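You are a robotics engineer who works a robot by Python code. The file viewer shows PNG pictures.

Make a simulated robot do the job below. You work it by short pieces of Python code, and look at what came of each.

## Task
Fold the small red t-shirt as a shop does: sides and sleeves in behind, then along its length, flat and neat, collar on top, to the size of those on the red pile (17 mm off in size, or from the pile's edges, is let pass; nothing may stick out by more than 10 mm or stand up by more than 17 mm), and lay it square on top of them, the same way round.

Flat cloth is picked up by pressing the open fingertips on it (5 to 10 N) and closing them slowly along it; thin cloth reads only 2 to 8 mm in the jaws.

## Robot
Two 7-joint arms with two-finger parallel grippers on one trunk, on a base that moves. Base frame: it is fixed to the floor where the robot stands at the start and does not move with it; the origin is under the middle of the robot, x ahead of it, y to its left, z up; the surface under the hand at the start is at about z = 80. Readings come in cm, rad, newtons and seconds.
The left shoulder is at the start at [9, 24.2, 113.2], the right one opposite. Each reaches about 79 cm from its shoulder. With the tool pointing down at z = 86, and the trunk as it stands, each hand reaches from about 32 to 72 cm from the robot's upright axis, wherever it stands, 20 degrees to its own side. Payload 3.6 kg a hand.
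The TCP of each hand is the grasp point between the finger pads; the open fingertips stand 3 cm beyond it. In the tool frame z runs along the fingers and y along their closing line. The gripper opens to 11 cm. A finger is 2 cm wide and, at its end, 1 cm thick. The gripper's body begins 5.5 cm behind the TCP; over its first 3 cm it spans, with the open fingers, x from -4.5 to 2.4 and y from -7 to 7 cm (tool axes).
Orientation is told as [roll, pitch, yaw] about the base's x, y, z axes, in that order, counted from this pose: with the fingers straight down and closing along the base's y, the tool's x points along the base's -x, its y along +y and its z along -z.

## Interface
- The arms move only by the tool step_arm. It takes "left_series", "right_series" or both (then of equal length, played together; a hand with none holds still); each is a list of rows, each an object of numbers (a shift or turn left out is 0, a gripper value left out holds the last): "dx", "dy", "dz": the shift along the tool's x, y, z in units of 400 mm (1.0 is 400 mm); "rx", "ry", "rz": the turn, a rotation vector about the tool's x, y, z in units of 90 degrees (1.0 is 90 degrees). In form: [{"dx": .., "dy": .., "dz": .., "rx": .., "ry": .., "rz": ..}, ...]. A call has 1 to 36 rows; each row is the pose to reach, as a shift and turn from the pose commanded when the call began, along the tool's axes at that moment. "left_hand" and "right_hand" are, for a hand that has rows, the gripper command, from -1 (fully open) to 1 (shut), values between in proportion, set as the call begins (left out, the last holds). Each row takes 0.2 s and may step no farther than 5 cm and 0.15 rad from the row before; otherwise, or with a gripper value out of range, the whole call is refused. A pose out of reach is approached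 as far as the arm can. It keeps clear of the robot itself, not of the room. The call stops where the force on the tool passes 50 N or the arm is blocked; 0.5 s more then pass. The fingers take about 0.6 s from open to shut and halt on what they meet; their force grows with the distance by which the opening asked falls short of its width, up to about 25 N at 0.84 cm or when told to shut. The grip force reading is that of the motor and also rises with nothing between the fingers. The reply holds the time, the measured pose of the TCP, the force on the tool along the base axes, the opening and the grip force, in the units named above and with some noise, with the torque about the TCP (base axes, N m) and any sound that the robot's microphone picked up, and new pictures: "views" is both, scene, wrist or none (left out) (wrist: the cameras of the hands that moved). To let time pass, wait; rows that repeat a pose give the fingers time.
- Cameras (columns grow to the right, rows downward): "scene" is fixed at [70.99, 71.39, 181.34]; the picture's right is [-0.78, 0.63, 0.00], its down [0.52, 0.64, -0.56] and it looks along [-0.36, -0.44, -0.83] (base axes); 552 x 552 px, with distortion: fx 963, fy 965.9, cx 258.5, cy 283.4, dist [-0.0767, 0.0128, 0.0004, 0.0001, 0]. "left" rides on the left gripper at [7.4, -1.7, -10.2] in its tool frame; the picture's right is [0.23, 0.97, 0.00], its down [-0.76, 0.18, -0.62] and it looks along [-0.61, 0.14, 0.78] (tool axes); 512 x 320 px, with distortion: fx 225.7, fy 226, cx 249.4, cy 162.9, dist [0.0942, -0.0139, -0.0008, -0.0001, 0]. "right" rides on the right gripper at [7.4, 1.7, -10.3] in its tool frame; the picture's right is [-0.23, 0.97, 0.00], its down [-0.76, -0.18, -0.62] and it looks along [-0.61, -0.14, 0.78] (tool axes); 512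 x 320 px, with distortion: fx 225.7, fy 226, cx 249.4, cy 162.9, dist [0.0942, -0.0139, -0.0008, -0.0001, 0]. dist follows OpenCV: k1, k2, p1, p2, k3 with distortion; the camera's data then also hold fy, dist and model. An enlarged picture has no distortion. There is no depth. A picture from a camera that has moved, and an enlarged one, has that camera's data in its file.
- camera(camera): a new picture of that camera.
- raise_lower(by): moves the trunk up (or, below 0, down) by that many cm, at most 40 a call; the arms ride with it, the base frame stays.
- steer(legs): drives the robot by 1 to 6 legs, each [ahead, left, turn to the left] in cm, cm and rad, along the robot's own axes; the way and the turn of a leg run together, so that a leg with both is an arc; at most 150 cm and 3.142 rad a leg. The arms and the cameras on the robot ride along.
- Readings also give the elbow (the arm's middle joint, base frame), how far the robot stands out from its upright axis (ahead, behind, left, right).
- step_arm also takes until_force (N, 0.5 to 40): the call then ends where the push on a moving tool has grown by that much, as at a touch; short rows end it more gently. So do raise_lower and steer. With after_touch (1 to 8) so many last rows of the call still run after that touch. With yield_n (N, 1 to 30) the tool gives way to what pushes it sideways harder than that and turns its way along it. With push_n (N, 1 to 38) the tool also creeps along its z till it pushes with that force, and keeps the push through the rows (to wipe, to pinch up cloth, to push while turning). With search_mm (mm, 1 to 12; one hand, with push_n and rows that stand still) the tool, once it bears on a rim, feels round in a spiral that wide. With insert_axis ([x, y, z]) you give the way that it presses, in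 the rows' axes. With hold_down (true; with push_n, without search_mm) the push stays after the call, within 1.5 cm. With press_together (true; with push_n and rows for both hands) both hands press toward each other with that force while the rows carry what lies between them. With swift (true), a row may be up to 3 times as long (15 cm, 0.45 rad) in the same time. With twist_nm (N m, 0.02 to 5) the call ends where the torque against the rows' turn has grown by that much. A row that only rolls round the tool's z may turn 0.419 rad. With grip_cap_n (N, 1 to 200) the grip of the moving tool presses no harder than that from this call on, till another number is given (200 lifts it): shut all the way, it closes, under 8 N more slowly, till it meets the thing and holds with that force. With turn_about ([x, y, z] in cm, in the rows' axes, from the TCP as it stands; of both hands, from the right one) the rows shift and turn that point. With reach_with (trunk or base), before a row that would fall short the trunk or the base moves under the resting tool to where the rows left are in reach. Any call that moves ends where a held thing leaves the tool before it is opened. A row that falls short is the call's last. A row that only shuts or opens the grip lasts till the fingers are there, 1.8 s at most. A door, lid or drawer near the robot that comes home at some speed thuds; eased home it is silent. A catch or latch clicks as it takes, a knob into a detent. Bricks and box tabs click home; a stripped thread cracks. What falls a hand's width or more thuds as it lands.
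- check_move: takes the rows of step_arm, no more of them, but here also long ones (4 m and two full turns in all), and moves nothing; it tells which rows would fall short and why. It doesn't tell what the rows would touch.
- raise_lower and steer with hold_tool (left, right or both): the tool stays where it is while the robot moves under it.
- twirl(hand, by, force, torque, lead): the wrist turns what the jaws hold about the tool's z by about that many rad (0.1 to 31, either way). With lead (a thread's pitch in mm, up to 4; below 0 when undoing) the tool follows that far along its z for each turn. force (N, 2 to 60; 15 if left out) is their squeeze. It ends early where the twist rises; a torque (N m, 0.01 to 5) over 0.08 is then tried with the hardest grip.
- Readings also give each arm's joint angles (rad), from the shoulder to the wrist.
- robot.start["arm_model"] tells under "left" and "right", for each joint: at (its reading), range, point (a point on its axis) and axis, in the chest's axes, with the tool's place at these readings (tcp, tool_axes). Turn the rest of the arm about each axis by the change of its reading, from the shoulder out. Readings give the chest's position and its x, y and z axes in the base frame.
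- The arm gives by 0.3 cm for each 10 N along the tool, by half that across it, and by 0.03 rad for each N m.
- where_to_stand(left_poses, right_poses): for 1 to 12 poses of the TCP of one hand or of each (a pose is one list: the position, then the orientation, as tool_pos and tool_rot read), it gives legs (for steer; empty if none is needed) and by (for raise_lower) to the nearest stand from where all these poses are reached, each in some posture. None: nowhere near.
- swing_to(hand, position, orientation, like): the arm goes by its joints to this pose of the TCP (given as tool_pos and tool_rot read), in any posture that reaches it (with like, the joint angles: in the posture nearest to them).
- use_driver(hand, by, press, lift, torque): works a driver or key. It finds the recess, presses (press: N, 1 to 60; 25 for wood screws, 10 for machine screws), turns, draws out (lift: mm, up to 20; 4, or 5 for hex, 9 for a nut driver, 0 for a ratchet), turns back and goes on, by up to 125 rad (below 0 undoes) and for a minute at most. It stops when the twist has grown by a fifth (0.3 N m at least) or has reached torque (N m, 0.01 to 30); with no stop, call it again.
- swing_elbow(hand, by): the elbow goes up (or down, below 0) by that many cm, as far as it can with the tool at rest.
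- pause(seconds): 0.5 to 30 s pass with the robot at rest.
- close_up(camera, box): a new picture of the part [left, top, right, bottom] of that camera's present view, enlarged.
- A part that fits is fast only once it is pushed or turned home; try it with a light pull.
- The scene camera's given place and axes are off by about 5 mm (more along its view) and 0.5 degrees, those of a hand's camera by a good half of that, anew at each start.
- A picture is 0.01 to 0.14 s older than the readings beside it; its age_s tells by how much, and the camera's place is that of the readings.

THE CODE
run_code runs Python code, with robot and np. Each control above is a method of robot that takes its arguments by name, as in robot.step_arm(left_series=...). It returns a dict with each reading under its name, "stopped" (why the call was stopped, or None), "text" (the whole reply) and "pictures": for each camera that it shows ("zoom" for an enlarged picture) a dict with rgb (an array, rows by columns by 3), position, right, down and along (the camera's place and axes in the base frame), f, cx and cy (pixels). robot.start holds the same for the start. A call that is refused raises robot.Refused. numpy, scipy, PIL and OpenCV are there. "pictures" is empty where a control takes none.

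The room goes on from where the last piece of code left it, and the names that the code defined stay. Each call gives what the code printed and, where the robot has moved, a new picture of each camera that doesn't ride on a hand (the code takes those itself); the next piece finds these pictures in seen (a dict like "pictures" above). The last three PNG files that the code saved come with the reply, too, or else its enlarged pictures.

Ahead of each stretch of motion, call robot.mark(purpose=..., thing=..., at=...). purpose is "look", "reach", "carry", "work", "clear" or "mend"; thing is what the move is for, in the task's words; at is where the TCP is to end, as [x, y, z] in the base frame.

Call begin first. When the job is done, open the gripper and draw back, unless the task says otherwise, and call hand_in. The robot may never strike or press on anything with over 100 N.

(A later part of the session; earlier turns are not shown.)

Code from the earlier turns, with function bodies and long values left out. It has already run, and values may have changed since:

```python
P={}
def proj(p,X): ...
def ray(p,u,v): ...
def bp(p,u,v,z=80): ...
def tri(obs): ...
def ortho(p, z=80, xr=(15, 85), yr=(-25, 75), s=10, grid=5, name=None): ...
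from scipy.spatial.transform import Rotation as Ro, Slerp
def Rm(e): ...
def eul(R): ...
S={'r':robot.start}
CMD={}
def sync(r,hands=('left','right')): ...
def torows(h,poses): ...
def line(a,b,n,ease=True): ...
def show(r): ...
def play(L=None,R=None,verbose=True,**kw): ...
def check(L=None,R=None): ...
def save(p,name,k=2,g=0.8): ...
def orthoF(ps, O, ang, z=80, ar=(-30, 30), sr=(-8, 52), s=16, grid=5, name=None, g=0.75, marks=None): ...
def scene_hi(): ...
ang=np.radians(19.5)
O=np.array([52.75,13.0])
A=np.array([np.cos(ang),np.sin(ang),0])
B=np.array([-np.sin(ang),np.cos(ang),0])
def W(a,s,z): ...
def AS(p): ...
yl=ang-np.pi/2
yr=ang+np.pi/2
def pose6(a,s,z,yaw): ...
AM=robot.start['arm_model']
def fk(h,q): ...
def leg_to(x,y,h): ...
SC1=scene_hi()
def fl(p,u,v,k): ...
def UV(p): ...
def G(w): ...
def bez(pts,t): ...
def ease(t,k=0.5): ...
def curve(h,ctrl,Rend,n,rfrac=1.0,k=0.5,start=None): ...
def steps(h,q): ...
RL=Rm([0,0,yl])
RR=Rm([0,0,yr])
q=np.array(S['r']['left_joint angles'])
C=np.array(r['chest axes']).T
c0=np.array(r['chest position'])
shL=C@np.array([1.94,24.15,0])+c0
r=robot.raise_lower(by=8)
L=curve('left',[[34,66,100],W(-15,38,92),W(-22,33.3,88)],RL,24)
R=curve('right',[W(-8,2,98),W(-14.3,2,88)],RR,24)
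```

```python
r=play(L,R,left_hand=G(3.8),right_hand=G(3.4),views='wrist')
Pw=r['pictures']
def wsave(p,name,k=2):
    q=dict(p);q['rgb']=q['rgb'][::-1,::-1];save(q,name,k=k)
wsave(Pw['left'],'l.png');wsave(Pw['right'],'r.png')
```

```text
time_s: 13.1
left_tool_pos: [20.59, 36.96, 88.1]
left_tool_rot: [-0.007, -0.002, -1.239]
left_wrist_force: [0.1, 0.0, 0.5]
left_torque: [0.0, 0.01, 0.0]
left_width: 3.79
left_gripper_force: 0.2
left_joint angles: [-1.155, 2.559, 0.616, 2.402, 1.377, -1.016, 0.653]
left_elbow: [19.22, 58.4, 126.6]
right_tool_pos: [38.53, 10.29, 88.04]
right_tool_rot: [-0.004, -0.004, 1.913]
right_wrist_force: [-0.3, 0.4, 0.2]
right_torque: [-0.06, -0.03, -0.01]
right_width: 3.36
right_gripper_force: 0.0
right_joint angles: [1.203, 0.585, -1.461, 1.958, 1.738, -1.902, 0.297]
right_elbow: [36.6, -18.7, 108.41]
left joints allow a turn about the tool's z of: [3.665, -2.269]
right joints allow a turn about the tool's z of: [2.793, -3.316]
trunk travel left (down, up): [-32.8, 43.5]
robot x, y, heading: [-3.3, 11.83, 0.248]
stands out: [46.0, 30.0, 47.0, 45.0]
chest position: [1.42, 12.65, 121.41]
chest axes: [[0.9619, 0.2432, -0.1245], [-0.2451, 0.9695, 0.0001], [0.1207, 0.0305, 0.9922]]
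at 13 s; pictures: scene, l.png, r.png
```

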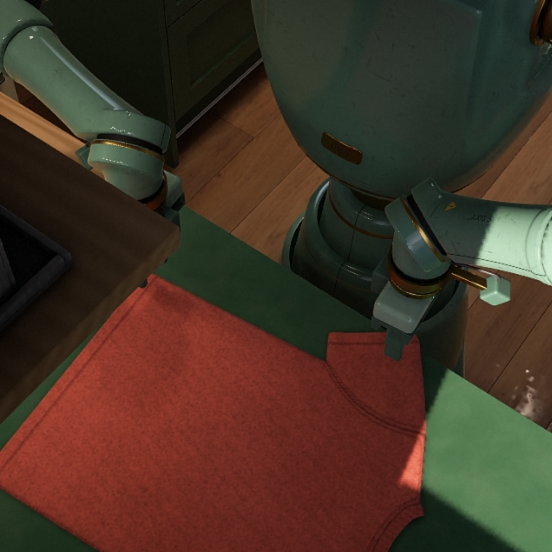

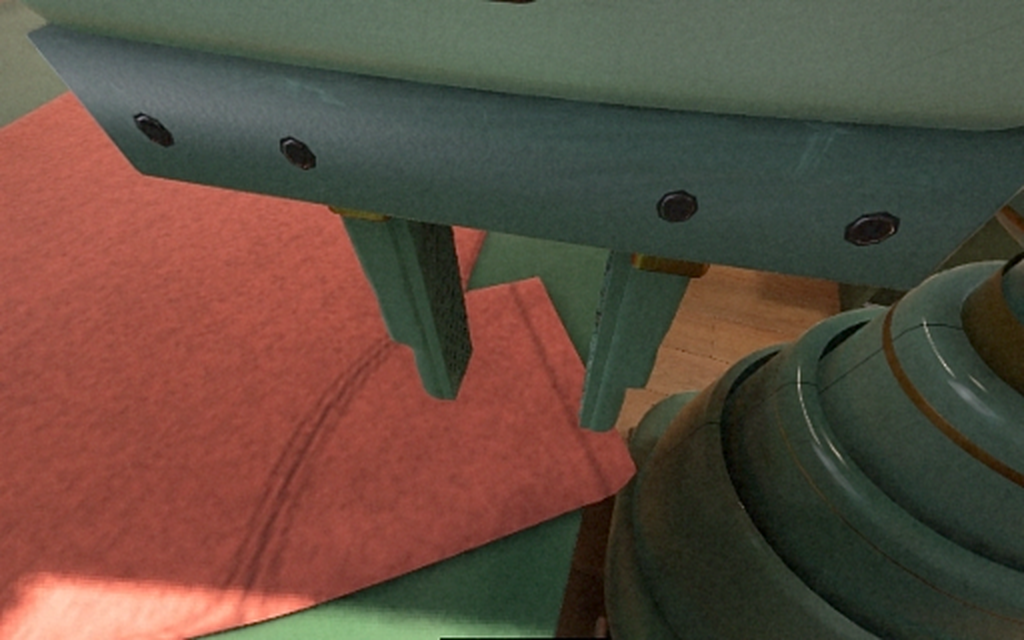

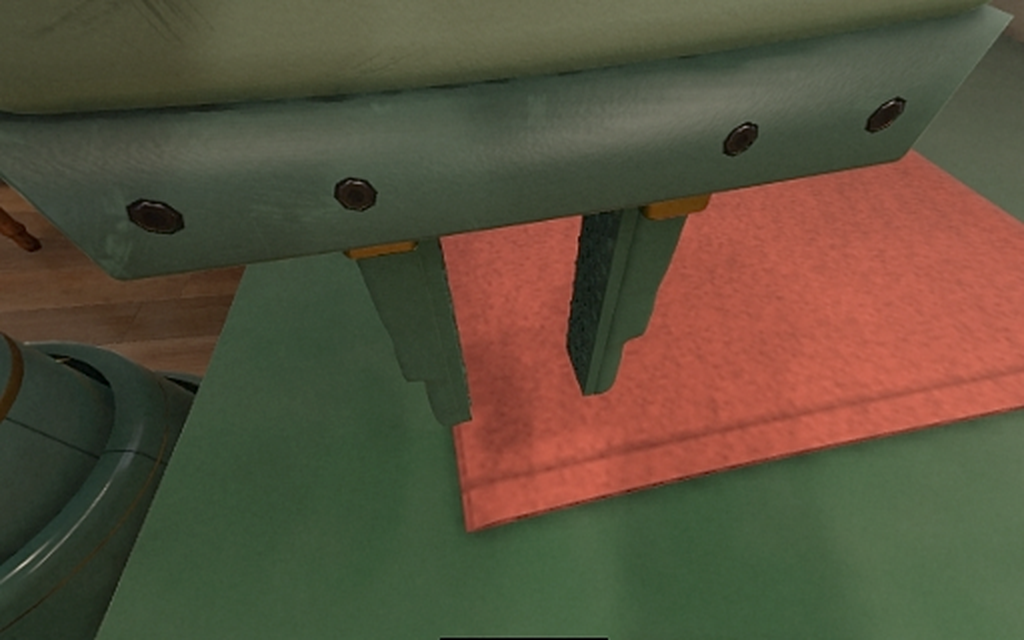

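```python
def foot(h):
    r=S['r'];p=np.array(r[h+'_tool_pos']);R=Rm(r[h+'_tool_rot']);w=r[h+'_width']/2
    return [p+R@np.array([x,y,3]) for x in(-1,1) for y in(-w-1,-w,w,w+1)]
for h,ar,sr in (('left',(-30,-5),(20,46)),('right',(-30,-5),(-5,21))):
    orthoF(Pw[h],O,ang,z=80.2,ar=ar,sr=sr,s=30,grid=2,name=h+'.png',marks=[AS(f)[:2] for f in foot(h)])
    print(h,[(np.round(2*(np.array([511.5,319.5])-proj(Pw[h],f)))).tolist() for f in foot(h)])
print(tri([(P['right'],593/2,125/2),fl(Pw['right'],468,531,2)]))
print(tri([fl(Pw['left'],467,291,2),(P['left'],0,0)][:1]+[(SC1[0],327,362)]))
```

```text
left [[614.0, 374.0], [584.0, 369.0], [477.0, 348.0], [450.0, 342.0], [607.0, 429.0], [575.0, 422.0], [459.0, 398.0], [430.0, 392.0]]
right [[591.0, 345.0], [564.0, 351.0], [469.0, 369.0], [440.0, 375.0], [611.0, 395.0], [581.0, 401.0], [479.0, 423.0], [447.0, 430.0]]
(array([37.10029769,  6.94321011, 81.15794204]), [array([-2.4, -0.1]), array([-1.7,  4.6])])
(array([27.80149435, 31.40784609, 79.64871088]), [array([ 1.6, -1.8]), array([-0.8, -2. ])])
at 13 s; pictures: left.png, right.png
```

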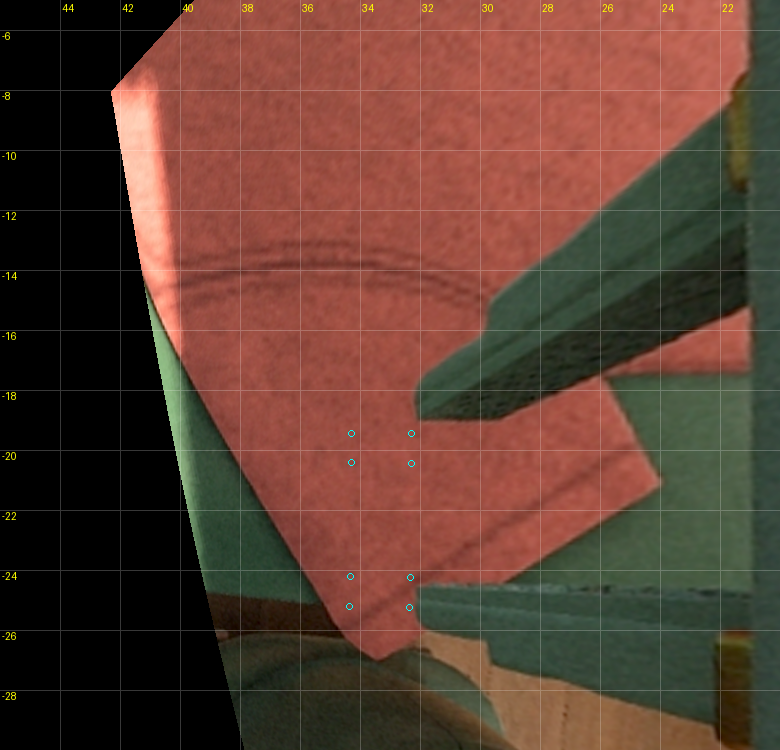

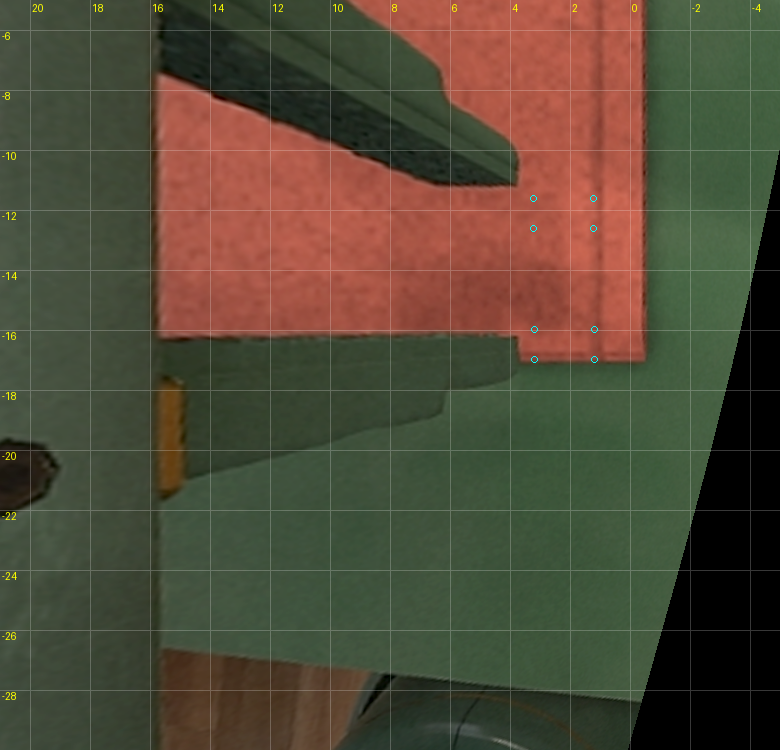

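```python
def st(r=None):
    r=r or S['r']
    print('stopped',r.get('stopped'),'t',r['time_s'])
    for h in ('left','right'):
        print(h,AS(r[h+'_tool_pos']),'rot',r[h+'_tool_rot'],'F',r[h+'_wrist_force'],'T',r[h+'_torque'],'w',r[h+'_width'],'g',r[h+'_gripper_force'],'elb',r[h+'_elbow'])
robot.mark(purpose='reach',thing='near sleeve and hem of the red t-shirt',at=[float(v) for v in W(-22.2,33.4,83)])
L=curve('left',[W(-22.1,33.4,86),W(-22.1,33.4,82.4)],RL,8,k=0)
R=curve('right',[W(-14.6,1.6,86),W(-14.6,1.6,82.4)],RR,8,k=0)
r=play(L,R,until_force=2.5,verbose=False);st()
hold=lambda h,n:[CMD[h]]*n
r=play(hold('left',6),hold('right',6),push_n=7,verbose=False,views='wrist');print(r['text']);st()
Pw=r['pictures'];wsave(Pw['left'],'l.png');wsave(Pw['right'],'r.png')
```

```text
stopped None t 13.8
left [-22.33  33.41  87.97] rot [-0.007, -0.002, -1.237] F [0.2, -0.2, 0.2] T [0.02, 0.02, 0.0] w 3.79 g 0.1 elb [19.09, 58.4, 126.51]
right [-14.39   2.11  87.47] rot [-0.004, -0.004, 1.913] F [-0.1, -0.2, 0.2] T [0.02, -0.01, 0.0] w 3.36 g 0.1 elb [36.41, -18.71, 108.1]
time_s: 14.6
left_tool_pos: [20.53, 37.13, 87.77]
left_tool_rot: [-0.007, -0.002, -1.237]
left_wrist_force: [-0.3, 0.0, 0.2]
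left_mean force: [-0.23, 0.0, 0.11]
left_torque: [0.0, -0.05, 0.0]
left_width: 3.79
left_gripper_force: 0.2
left_joint angles: [-1.164, 2.553, 0.611, 2.398, 1.363, -1.014, 0.653]
left_elbow: [19.09, 58.5, 126.41]
left hand out of reach, approached as far as the arm can: row 2 (row 2: joint 1, 2 at its end (1 is at the shoulder); short by 0.0 cm and 0.0 rad)
right_tool_pos: [38.47, 10.14, 87.02]
right_tool_rot: [-0.004, -0.004, 1.913]
right_wrist_force: [0.0, -0.2, 0.2]
right_mean force: [-0.04, 0.2, 0.04]
right_torque: [0.03, 0.0, 0.01]
right_width: 3.36
right_gripper_force: 0.0
right_joint angles: [1.176, 0.585, -1.463, 1.944, 1.705, -1.883, 0.276]
right_elbow: [36.2, -18.79, 107.8]
left joints allow a turn about the tool's z of: [3.665, -2.269]
right joints allow a turn about the tool's z of: [2.793, -3.316]
trunk travel left (down, up): [-32.8, 43.5]
robot x, y, heading: [-3.29, 11.83, 0.248]
stands out: [46.0, 30.0, 48.0, 45.0]
chest position: [1.4, 12.65, 121.42]
chest axes: [[0.962, 0.2432, -0.1243], [-0.2451, 0.9695, 0.0], [0.1205, 0.0305, 0.9922]]
stopped None t 14.6
left [-22.32  33.5   87.77] rot [-0.007, -0.002, -1.237] F [-0.3, 0.0, 0.2] T [0.0, -0.05, 0.0] w 3.79 g 0.2 elb [19.09, 58.5, 126.41]
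right [-14.42   2.07  87.02] rot [-0.004, -0.004, 1.913] F [0.0, -0.2, 0.2] T [0.03, 0.0, 0.01] w 3.36 g 0.0 elb [36.2, -18.79, 107.8]
at 15 s; pictures: scene, l.png, r.png
```

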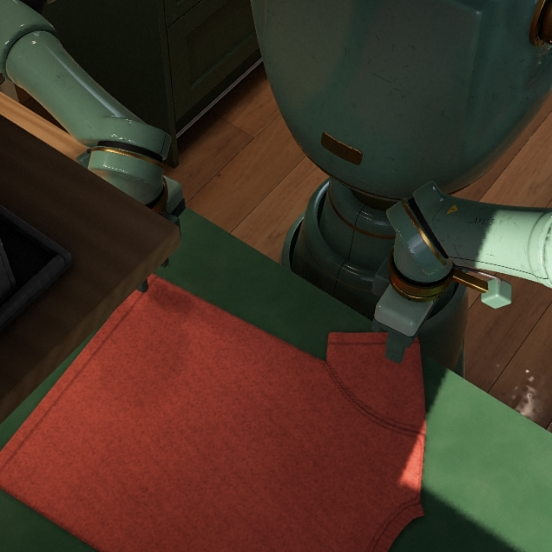

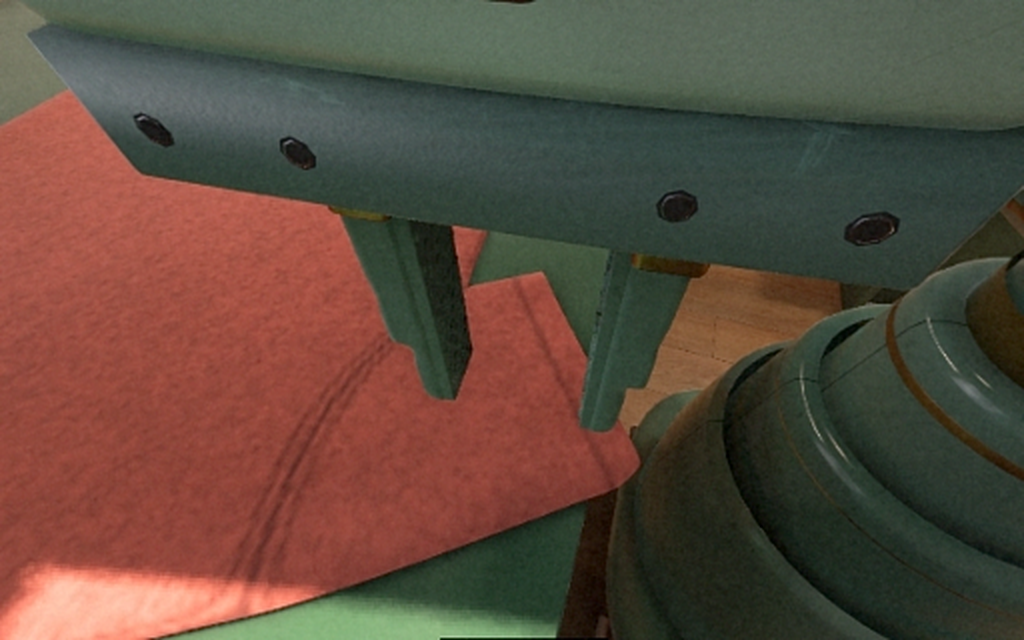

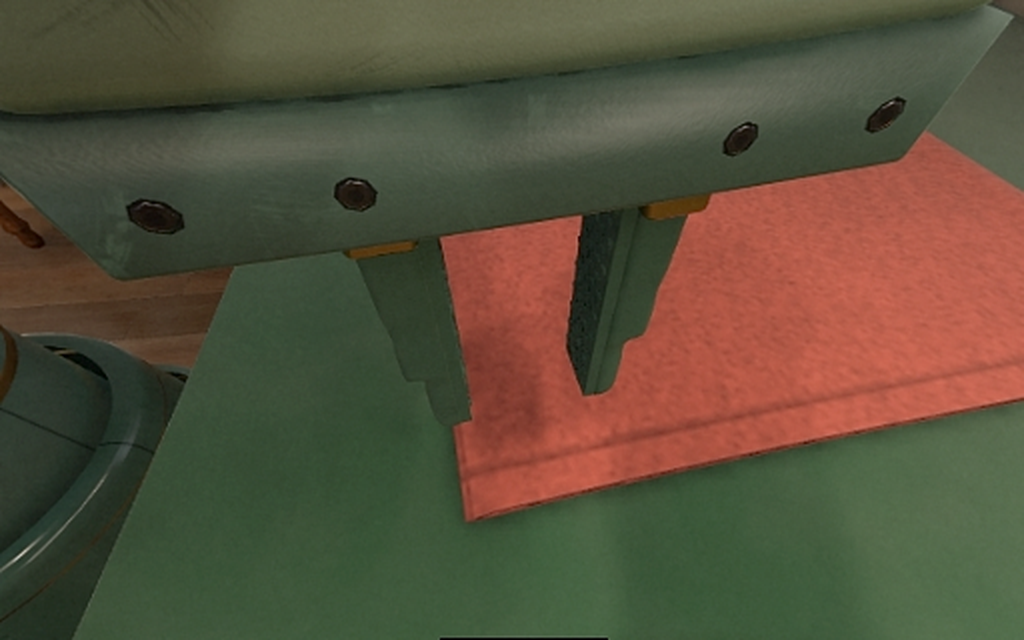

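```python
from scipy.optimize import least_squares
def chest(r=None):
    r=r or S['r'];return np.array(r['chest axes']).T,np.array(r['chest position'])
def fkw(h,q,ch=None):
    C,c0=ch or chest();p,R,pts=fk(h,q);return C@p+c0,C@R,pts@C.T+c0
def ik(h,p,R,q0,ch=None,wq=0.02,elbz=None):
    lo,hi=np.array(AM[h]['range']).T
    def f(q):
        a,b,pts=fkw(h,q,ch)
        e=[a-p,20*Ro.from_matrix(b@R.T).as_rotvec(),wq*(q-q0)]
        if elbz is not None:e.append([0.1*(pts[3][2]-elbz)])
        return np.concatenate(e)
    s=least_squares(f,np.clip(q0,lo+1e-3,hi-1e-3),bounds=(lo,hi));return s.x,np.linalg.norm(f(s.x)[:6])
q0=np.array(S['r']['left_joint angles'])
for ez in (106,112,118,124):
    q1,e=ik('left',W(-22.1,33.4,88),RL,np.array([1.2,0.6,-1.6,2.3,1.7,-1.8,0.3]),elbz=ez)
    print(ez,q1.round(2),round(e,2),fkw('left',q1)[2][3].round(1))
    for t in np.linspace(0,1,7):
        p,R_,pts=fkw('left',q0*(1-t)+q1*t);print('   ',p.round(1),R_[:,2].round(2),pts[3].round(0))
```

```text
106 [ 0.87  0.9  -1.28  2.4   1.65 -2.05  0.6 ] 0.0 [  6.6  62.3 106. ]
    [20.5 37.1 87.8] [-0. -0. -1.] [ 19.  58. 126.]
    [20.6 51.9 91.5] [ 0.04  0.27 -0.96] [ 10.  64. 131.]
    [16.1 59.3 93. ] [-0.03  0.34 -0.94] [ -0.  66. 130.]
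    [12.6 59.  90.8] [-0.09  0.25 -0.96] [ -7.  67. 124.]
    [13.1 53.3 87.6] [-0.09  0.09 -0.99] [ -8.  67. 116.]
    [16.7 45.  86.5] [-0.07 -0.01 -1.  ] [ -3.  65. 109.]
    [20.8 37.1 88. ] [-0.  0. -1.] [  7.  62. 106.]
112 [ 1.26  0.92 -1.71  2.4   1.57 -1.74  0.58] 0.0 [ 10.2  63.6 112. ]
    [20.5 37.1 87.8] [-0. -0. -1.] [ 19.  58. 126.]
    [20.5 52.9 92. ] [ 0.04  0.27 -0.96] [  9.  63. 132.]
    [15.6 59.9 93.3] [-0.01  0.3  -0.95] [ -1.  66. 131.]
    [12.8 58.2 90.3] [-0.04  0.17 -0.99] [ -8.  67. 125.]
    [14.5 50.8 87.1] [-0.02 -0.02 -1.  ] [ -7.  67. 116.]
    [18.1 42.3 86.7] [-0.02 -0.1  -0.99] [  0.  66. 111.]
    [20.8 37.1 88. ] [-0.  0. -1.] [ 10.  64. 112.]
118 [ 1.62  0.84 -2.1   2.4   1.5  -1.45  0.59] 0.0 [ 13.9  63.  118. ]
    [20.5 37.1 87.8] [-0. -0. -1.] [ 19.  58. 126.]
    [20.1 53.8 92.3] [ 0.04  0.25 -0.97] [  8.  64. 133.]
    [15.1 59.8 92.9] [ 0.02  0.24 -0.97] [ -3.  66. 131.]
    [13.6 55.7 89.2] [ 0.04  0.04 -1.  ] [ -8.  67. 123.]
    [16.5 46.3 86.7] [ 0.06 -0.17 -0.98] [ -5.  67. 115.]
    [19.3 38.1 87. ] [ 0.01 -0.22 -0.97] [  4.  66. 113.]
    [20.8 37.1 88. ] [-0.  0. -1.] [ 14.  63. 118.]
124 [ 1.89  0.68 -2.41  2.4   1.42 -1.16  0.63] 0.0 [ 17.6  60.3 124. ]
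    [20.5 37.1 87.8] [-0. -0. -1.] [ 19.  58. 126.]
    [19.8 54.2 92.3] [ 0.05  0.22 -0.97] [  7.  64. 133.]
    [15.  58.4 91.9] [ 0.06  0.14 -0.99] [ -5.  67. 130.]
    [15.3 51.4 87.9] [ 0.13 -0.12 -0.98] [ -8.  67. 121.]
    [18.9 39.9 86.9] [ 0.13 -0.36 -0.93] [ -2.  67. 113.]
    [19.9 32.8 87.6] [ 0.02 -0.35 -0.94] [  9.  65. 114.]
    [20.8 37.1 88. ] [-0.  0. -1.] [ 18.  60. 124.]
at 15 s; pictures: none, as the robot has not moved
```

```python
q1,e=ik('left',W(-22.1,33.4,88),RL,np.array([1.2,0.6,-1.6,2.3,1.7,-1.8,0.3]),elbz=114)
robot.mark(purpose='mend',thing='near sleeve of the red t-shirt',at=[float(v) for v in W(-22.1,33.4,88)])
try:
    r=robot.swing_to(hand='left',position=[float(v) for v in W(-22.1,33.4,88)],orientation=[0,0,float(yl)],like=[float(v) for v in q1])
    S['r']=r;sync(r);print(r['text'])
except robot.Refused as ex: print('refused',ex)
```

```text
time_s: 18.9
left_tool_pos: [20.81, 37.11, 87.95]
left_tool_rot: [-0.002, 0.0, -1.234]
left_wrist_force: [0.0, 0.2, 0.0]
left_torque: [-0.02, -0.01, 0.01]
left_width: 3.79
left_gripper_force: 0.1
left_joint angles: [1.365, 0.906, -1.822, 2.391, 1.552, -1.66, 0.579]
left_elbow: [11.21, 63.59, 113.7]
right_tool_pos: [38.55, 10.18, 87.01]
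right_tool_rot: [-0.004, -0.004, 1.913]
right_wrist_force: [0.1, 0.2, 0.1]
right_torque: [-0.03, 0.02, 0.01]
right_width: 3.36
right_gripper_force: 0.0
right_joint angles: [1.173, 0.583, -1.461, 1.937, 1.702, -1.883, 0.271]
right_elbow: [36.2, -18.69, 107.81]
trunk travel left (down, up): [-32.8, 43.5]
robot x, y, heading: [-3.3, 11.83, 0.248]
stands out: [46.0, 30.0, 54.0, 45.0]
chest position: [1.37, 12.66, 121.54]
chest axes: [[0.9621, 0.2432, -0.1233], [-0.2451, 0.9695, -0.0001], [0.1195, 0.0303, 0.9924]]
at 19 s; pictures: scene
```

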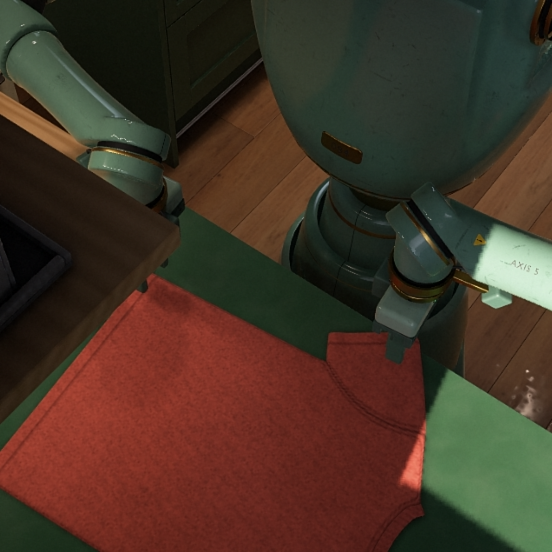

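```python
p=robot.camera(camera='left')['pictures']['left']
print('armpit, cuff', AS(bp(*fl(Pw['left'],541,271,2),80.2)))
orthoF(p,O,ang,z=80.2,ar=(-30,-5),sr=(20,46),s=30,grid=2,name='left.png',marks=[AS(f)[:2] for f in foot('left')])
L=curve('left',[W(-22.1,33.4,86),W(-22.1,33.4,82.4)],RL,8,k=0)
R=curve('right',[W(-14.6,1.6,85),W(-14.6,1.6,82.4)],RR,8,k=0)
c=check(L,R)
```

```text
armpit, cuff [-21.23  24.03  80.2 ]
every row is in reach
at 19 s; pictures: scene, left.png
```

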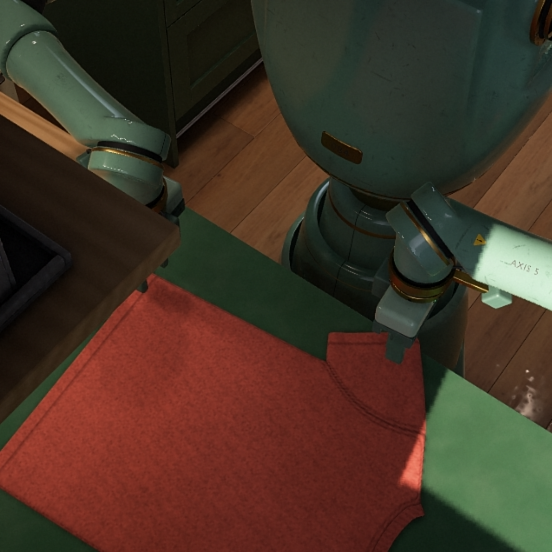

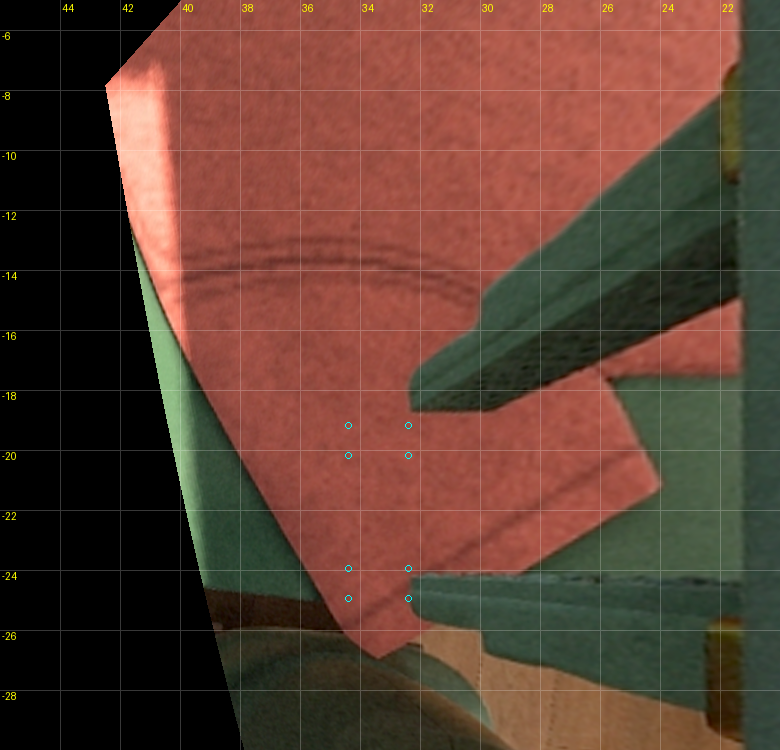

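```python
robot.mark(purpose='reach',thing='near sleeve and hem of the red t-shirt',at=[float(v) for v in W(-22.4,33.4,83)])
L=curve('left',[W(-22.4,33.4,86),W(-22.4,33.4,82.4)],RL,8,k=0)
r=play(L,R,until_force=2.5,verbose=False);st()
r=play(hold('left',6),hold('right',6),push_n=7,verbose=False,views='wrist');print(r['text']);st()
Pw=r['pictures'];wsave(Pw['left'],'l.png');wsave(Pw['right'],'r.png')
```

```text
stopped stopped in row 8 (left hand): the force on the tool changed by as much as was asked; the commanded pose now lies on the row's line, as far along as the tool got t 21.6
left [-22.35  33.42  83.58] rot [-0.002, -0.002, -1.231] F [-0.1, 0.4, 0.5] T [0.0, -0.03, 0.0] w 3.79 g 0.1 elb [10.81, 62.99, 111.08]
right [-14.64   1.61  83.11] rot [-0.002, -0.002, 1.906] F [-0.1, 0.0, 0.1] T [-0.01, -0.02, 0.0] w 3.38 g 0.0 elb [34.99, -18.9, 105.81]
time_s: 23.1
left_tool_pos: [20.52, 37.03, 83.51]
left_tool_rot: [-0.002, -0.002, -1.231]
left_wrist_force: [-0.6, 1.7, 6.0]
left_mean force: [-0.47, 1.68, 5.5]
left_torque: [-0.02, -0.02, 0.02]
left_width: 3.79
left_gripper_force: 0.1
left_joint angles: [1.246, 0.88, -1.847, 2.3, 1.398, -1.585, 0.532]
left_elbow: [10.8, 62.9, 111.1]
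right_tool_pos: [38.43, 9.64, 82.93]
right_tool_rot: [-0.005, -0.002, 1.906]
right_wrist_force: [-1.1, -0.9, 6.5]
right_mean force: [-0.67, -0.5, 5.46]
right_torque: [-0.02, -0.03, 0.0]
right_width: 3.36
right_gripper_force: 0.2
right_joint angles: [1.082, 0.579, -1.47, 1.873, 1.573, -1.801, 0.194]
right_elbow: [34.89, -18.89, 105.7]
left joints allow a turn about the tool's z of: [3.665, -2.443]
right joints allow a turn about the tool's z of: [2.793, -3.142]
trunk travel left (down, up): [-32.9, 43.4]
robot x, y, heading: [-3.3, 11.83, 0.248]
stands out: [45.0, 30.0, 53.0, 45.0]
chest position: [1.28, 12.63, 121.54]
chest axes: [[0.9622, 0.2433, -0.1226], [-0.2451, 0.9695, -0.0001], [0.1188, 0.0301, 0.9925]]
stopped None t 23.1
left [-22.36  33.41  83.51] rot [-0.002, -0.002, -1.231] F [-0.6, 1.7, 6.0] T [-0.02, -0.02, 0.02] w 3.79 g 0.1 elb [10.8, 62.9, 111.1]
right [-14.62   1.61  82.93] rot [-0.005, -0.002, 1.906] F [-1.1, -0.9, 6.5] T [-0.02, -0.03, 0.0] w 3.36 g 0.2 elb [34.89, -18.89, 105.7]
at 23 s; pictures: scene, l.png, r.png
```

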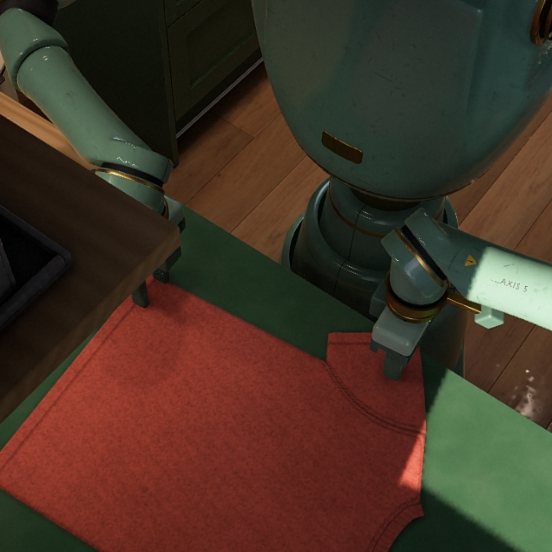

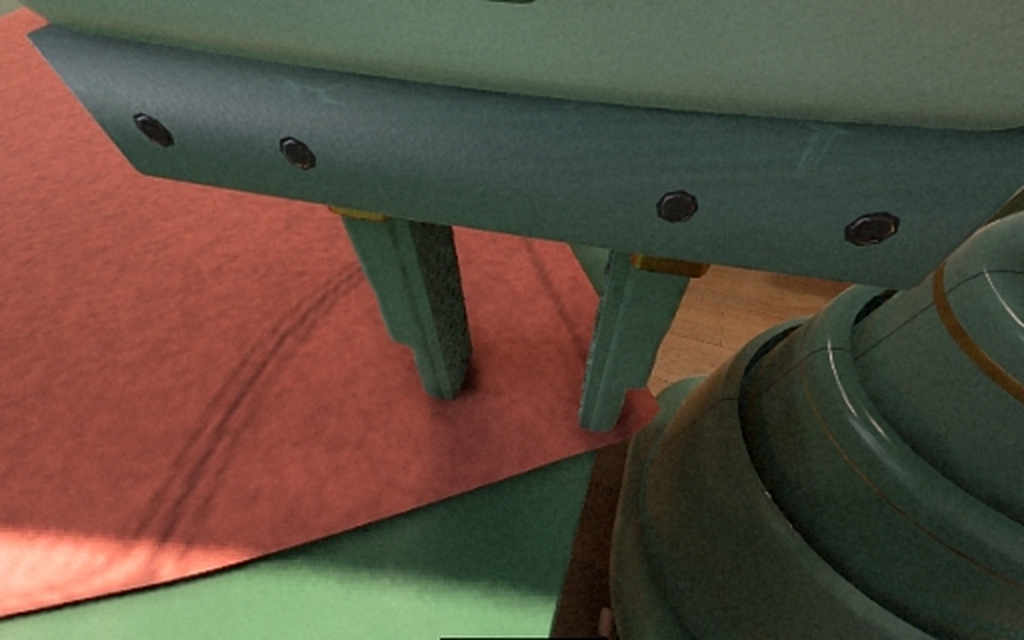

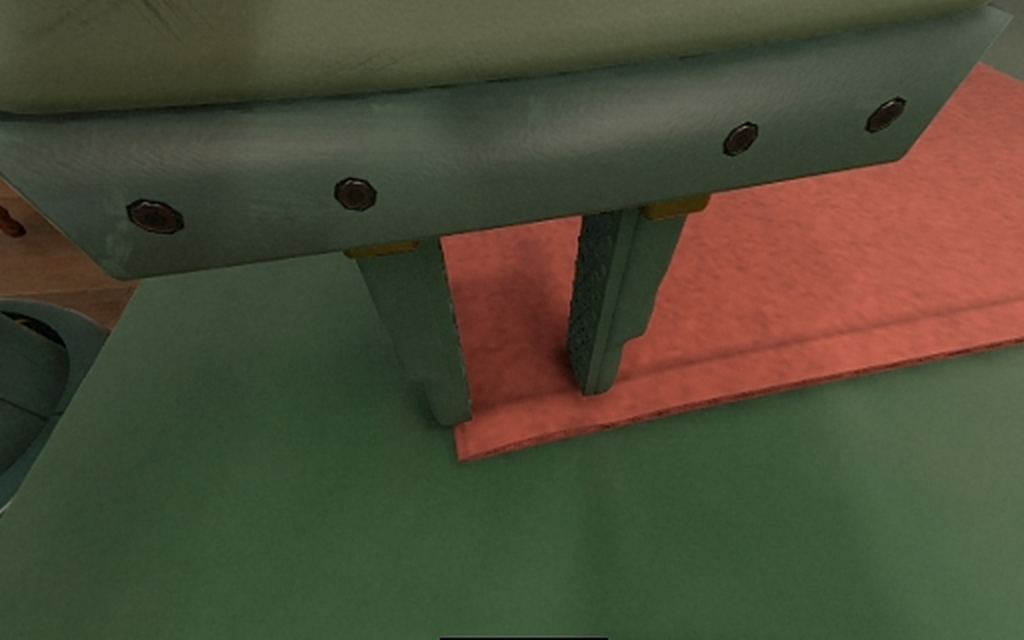

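```python
robot.mark(purpose='work',thing='near side of the red t-shirt',at=[float(v) for v in W(-20.7,33.4,83.5)])
def pinch_step(ws,dirs,push=7,n=1):
    q={};kw={}
    for h in ws:
        w0=S['r'][h+'_width'];p,Rr=CMD[h]
        d=dirs[h]*(w0-max(ws[h],0.4))/2
        q[h]=[(p+d,Rr)]*n;kw[h+'_hand']=G(ws[h]) if ws[h]>0 else 1.0
    return play(q.get('left'),q.get('right'),push_n=push,verbose=False,**kw)
for wl,wr in [(3.2,2.8),(2.6,2.3),(2.0,1.8)]:
    r=pinch_step({'left':wl,'right':wr},{'left':A,'right':A});st()
def wz(h,name,box=None,k=2):
    box=box or [170,60,346,170]
    p=robot.close_up(camera=h,box=box)['pictures']['zoom'];wsave(p,name,k);return p
wz('left','l.png');wz('right','r.png');
```

```text
stopped None t 23.8
left [-22.29  33.39  83.48] rot [-0.003, -0.002, -1.232] F [-3.7, 0.2, 9.3] T [-0.04, 0.04, 0.01] w 3.12 g 0.9 elb [10.8, 62.9, 111.1]
right [-14.49   1.59  82.9 ] rot [-0.003, 0.002, 1.906] F [-1.9, -1.9, 6.8] T [-0.07, -0.02, -0.02] w 2.76 g 0.0 elb [35.0, -18.81, 105.71]
stopped None t 24.7
left [-22.1  33.4  83.5] rot [-0.003, -0.002, -1.229] F [-3.3, 0.1, 6.5] T [-0.12, 0.08, -0.01] w 2.52 g 0.1 elb [10.9, 62.91, 111.12]
right [-14.29   1.6   82.92] rot [0.001, -0.005, 1.906] F [-3.5, -2.1, 8.4] T [-0.08, 0.04, -0.02] w 2.23 g 0.1 elb [35.0, -18.7, 105.71]
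stopped None t 25.5
left [-21.88  33.37  83.5 ] rot [0.0, 0.002, -1.231] F [-3.8, -0.7, 7.1] T [-0.09, 0.11, -0.01] w 1.94 g 0.6 elb [11.01, 62.92, 111.21]
right [-14.05   1.59  82.94] rot [0.003, -0.005, 1.906] F [-3.7, -1.7, 6.1] T [-0.06, 0.04, -0.01] w 1.73 g 0.0 elb [35.01, -18.6, 105.7]
at 26 s; pictures: scene, l.png, r.png
```

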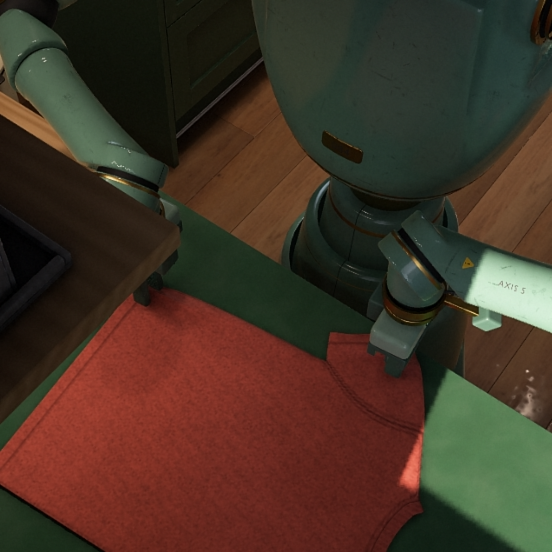

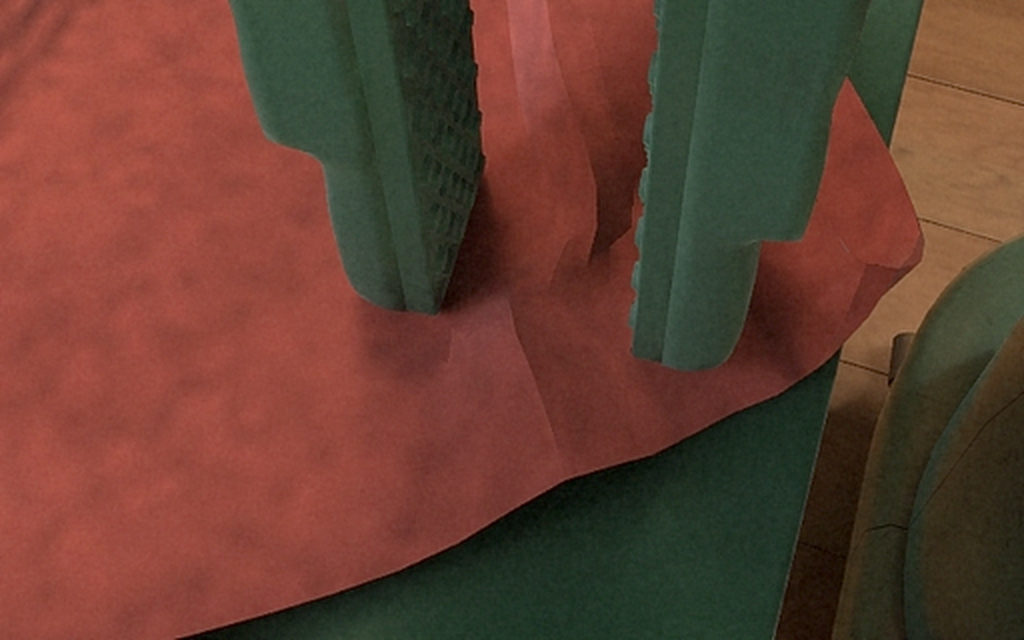

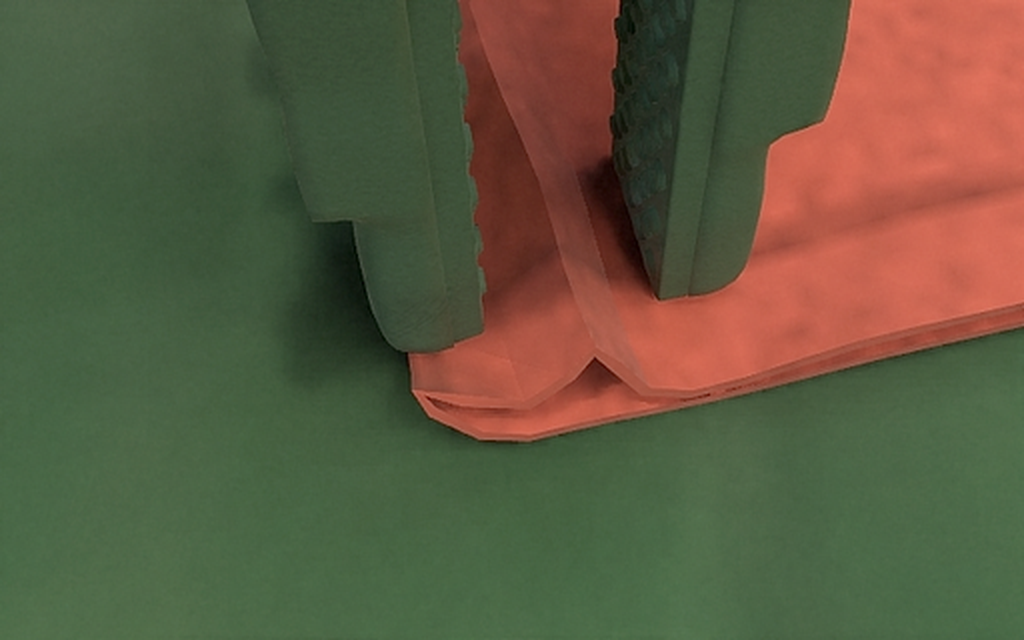

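```python
for wl,wr in [(1.3,1.2),(0,0)]:
    r=pinch_step({'left':wl,'right':wr},{'left':A,'right':A},n=1 if wl else 2);st()
wz('left','l.png');wz('right','r.png');
SC=scene_hi();orthoF(SC,O,ang,z=80.3,name='a.png')
```

```text
stopped None t 26.4
left [-21.48  33.37  83.49] rot [-0.004, 0.002, -1.23] F [-3.6, -0.5, 6.4] T [-0.09, 0.08, 0.0] w 1.25 g 0.4 elb [11.09, 62.91, 111.2]
right [-13.72   1.57  82.95] rot [0.001, -0.005, 1.906] F [-1.8, -0.9, 6.1] T [-0.03, -0.02, -0.01] w 1.15 g 1.0 elb [35.1, -18.51, 105.7]
stopped None t 27.2
left [-21.03  33.37  83.48] rot [-0.002, -0.003, -1.231] F [-2.2, -2.4, 6.0] T [-0.07, 0.07, 0.01] w 0.22 g 25.5 elb [11.09, 62.9, 111.31]
right [-13.43   1.57  82.93] rot [0.005, -0.005, 1.908] F [-3.9, -1.0, 6.2] T [-0.05, 0.1, 0.0] w 0.29 g 3.9 elb [35.2, -18.4, 105.79]
at 27 s; pictures: scene, l.png, r.png, a.png
```

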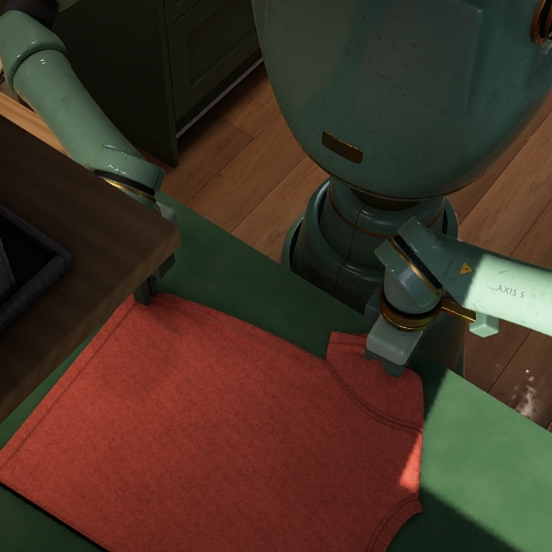

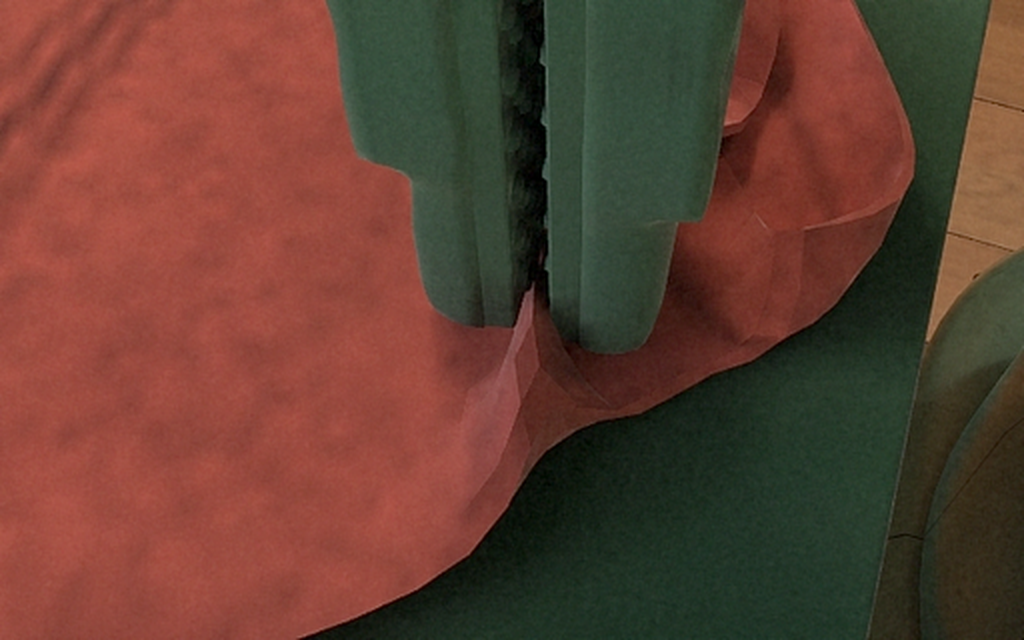

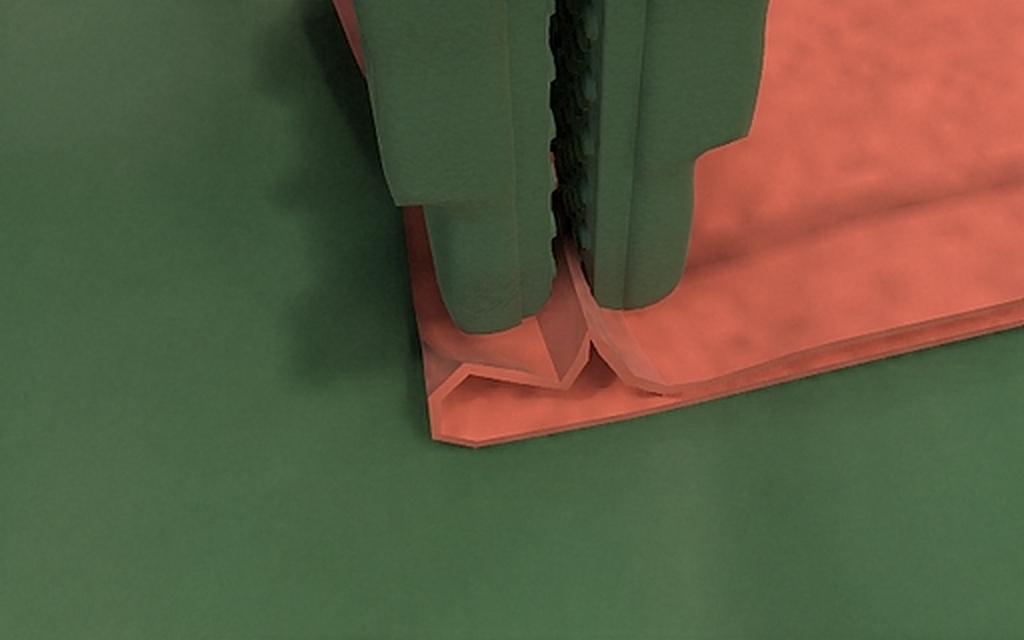

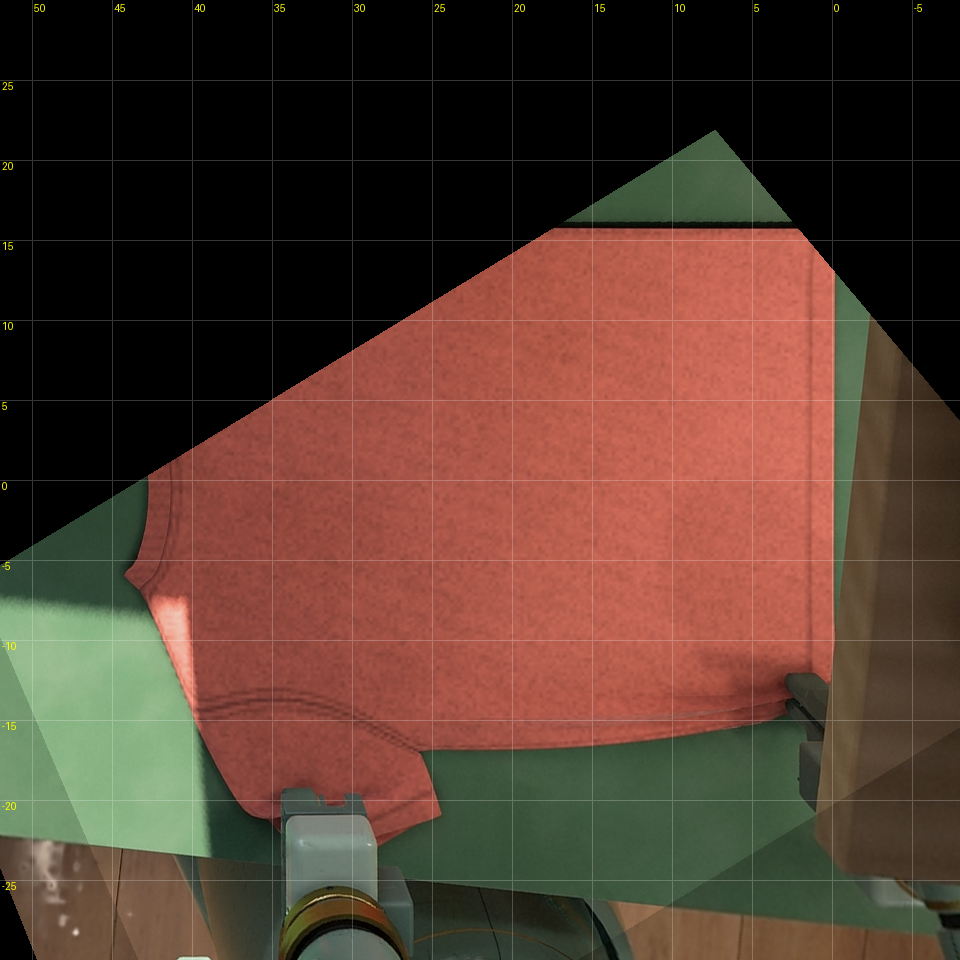

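```python
ZT={'left':80.45,'right':79.9}
RB={'left':RL,'right':RR}
def tip(h,a,s,hgt,phi=0,psi=0,Rb=None):
    R=Ro.from_rotvec(B*phi).as_matrix()@Ro.from_rotvec(A*psi).as_matrix()@(RB[h] if Rb is None else Rb)
    return (W(a,s,ZT[h]+hgt)-3*R[:,2],R)
def arc(h,a0,a1,s,k,h1,phi1,ts):
    c=(a0+a1)/2;Lr=(a1-a0)/2;out=[]
    for t in ts:
        out.append(tip(h,c-Lr*np.cos(np.pi*t),s,0.1+k*abs(Lr)*np.sin(np.pi*t)+h1*t,phi1*t))
    return out
ts=np.linspace(0,1,21)[1:]
La=arc('left',-21.0,2.5,33.4,0.85,1.2,0.25,ts);Ra=arc('right',-13.4,-1.8,1.55,0.85,1.2,0.2,ts)
print(steps('left',La),steps('right',Ra))
c=check(La,Ra)
if 'every row' in c['text']:
    robot.mark(purpose='work',thing='near side of the red t-shirt',at=[float(v) for v in La[-1][0]])
    r=play(La[:12],Ra[:12],verbose=False,views='wrist');st()
    Pw=r['pictures'];wsave(Pw['left'],'l.png');wsave(Pw['right'],'r.png')
```

```text
(np.float64(1.883818431646872), 0.012500000000000044) (np.float64(0.945332949967628), 0.010000000000000045)
every row is in reach
stopped None t 30.3
left [-5.06 33.43 93.54] rot [-0.141, 0.003, -1.227] F [-0.1, -0.6, 0.4] T [0.08, -0.06, 0.0] w 0.22 g 25.2 elb [16.72, 60.92, 117.61]
right [-5.39  1.61 88.15] rot [0.11, 0.0, 1.911] F [0.2, 0.1, 0.0] T [0.0, 0.03, 0.0] w 0.26 g 3.5 elb [38.08, -13.31, 109.59]
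at 31 s; pictures: scene, l.png, r.png
```

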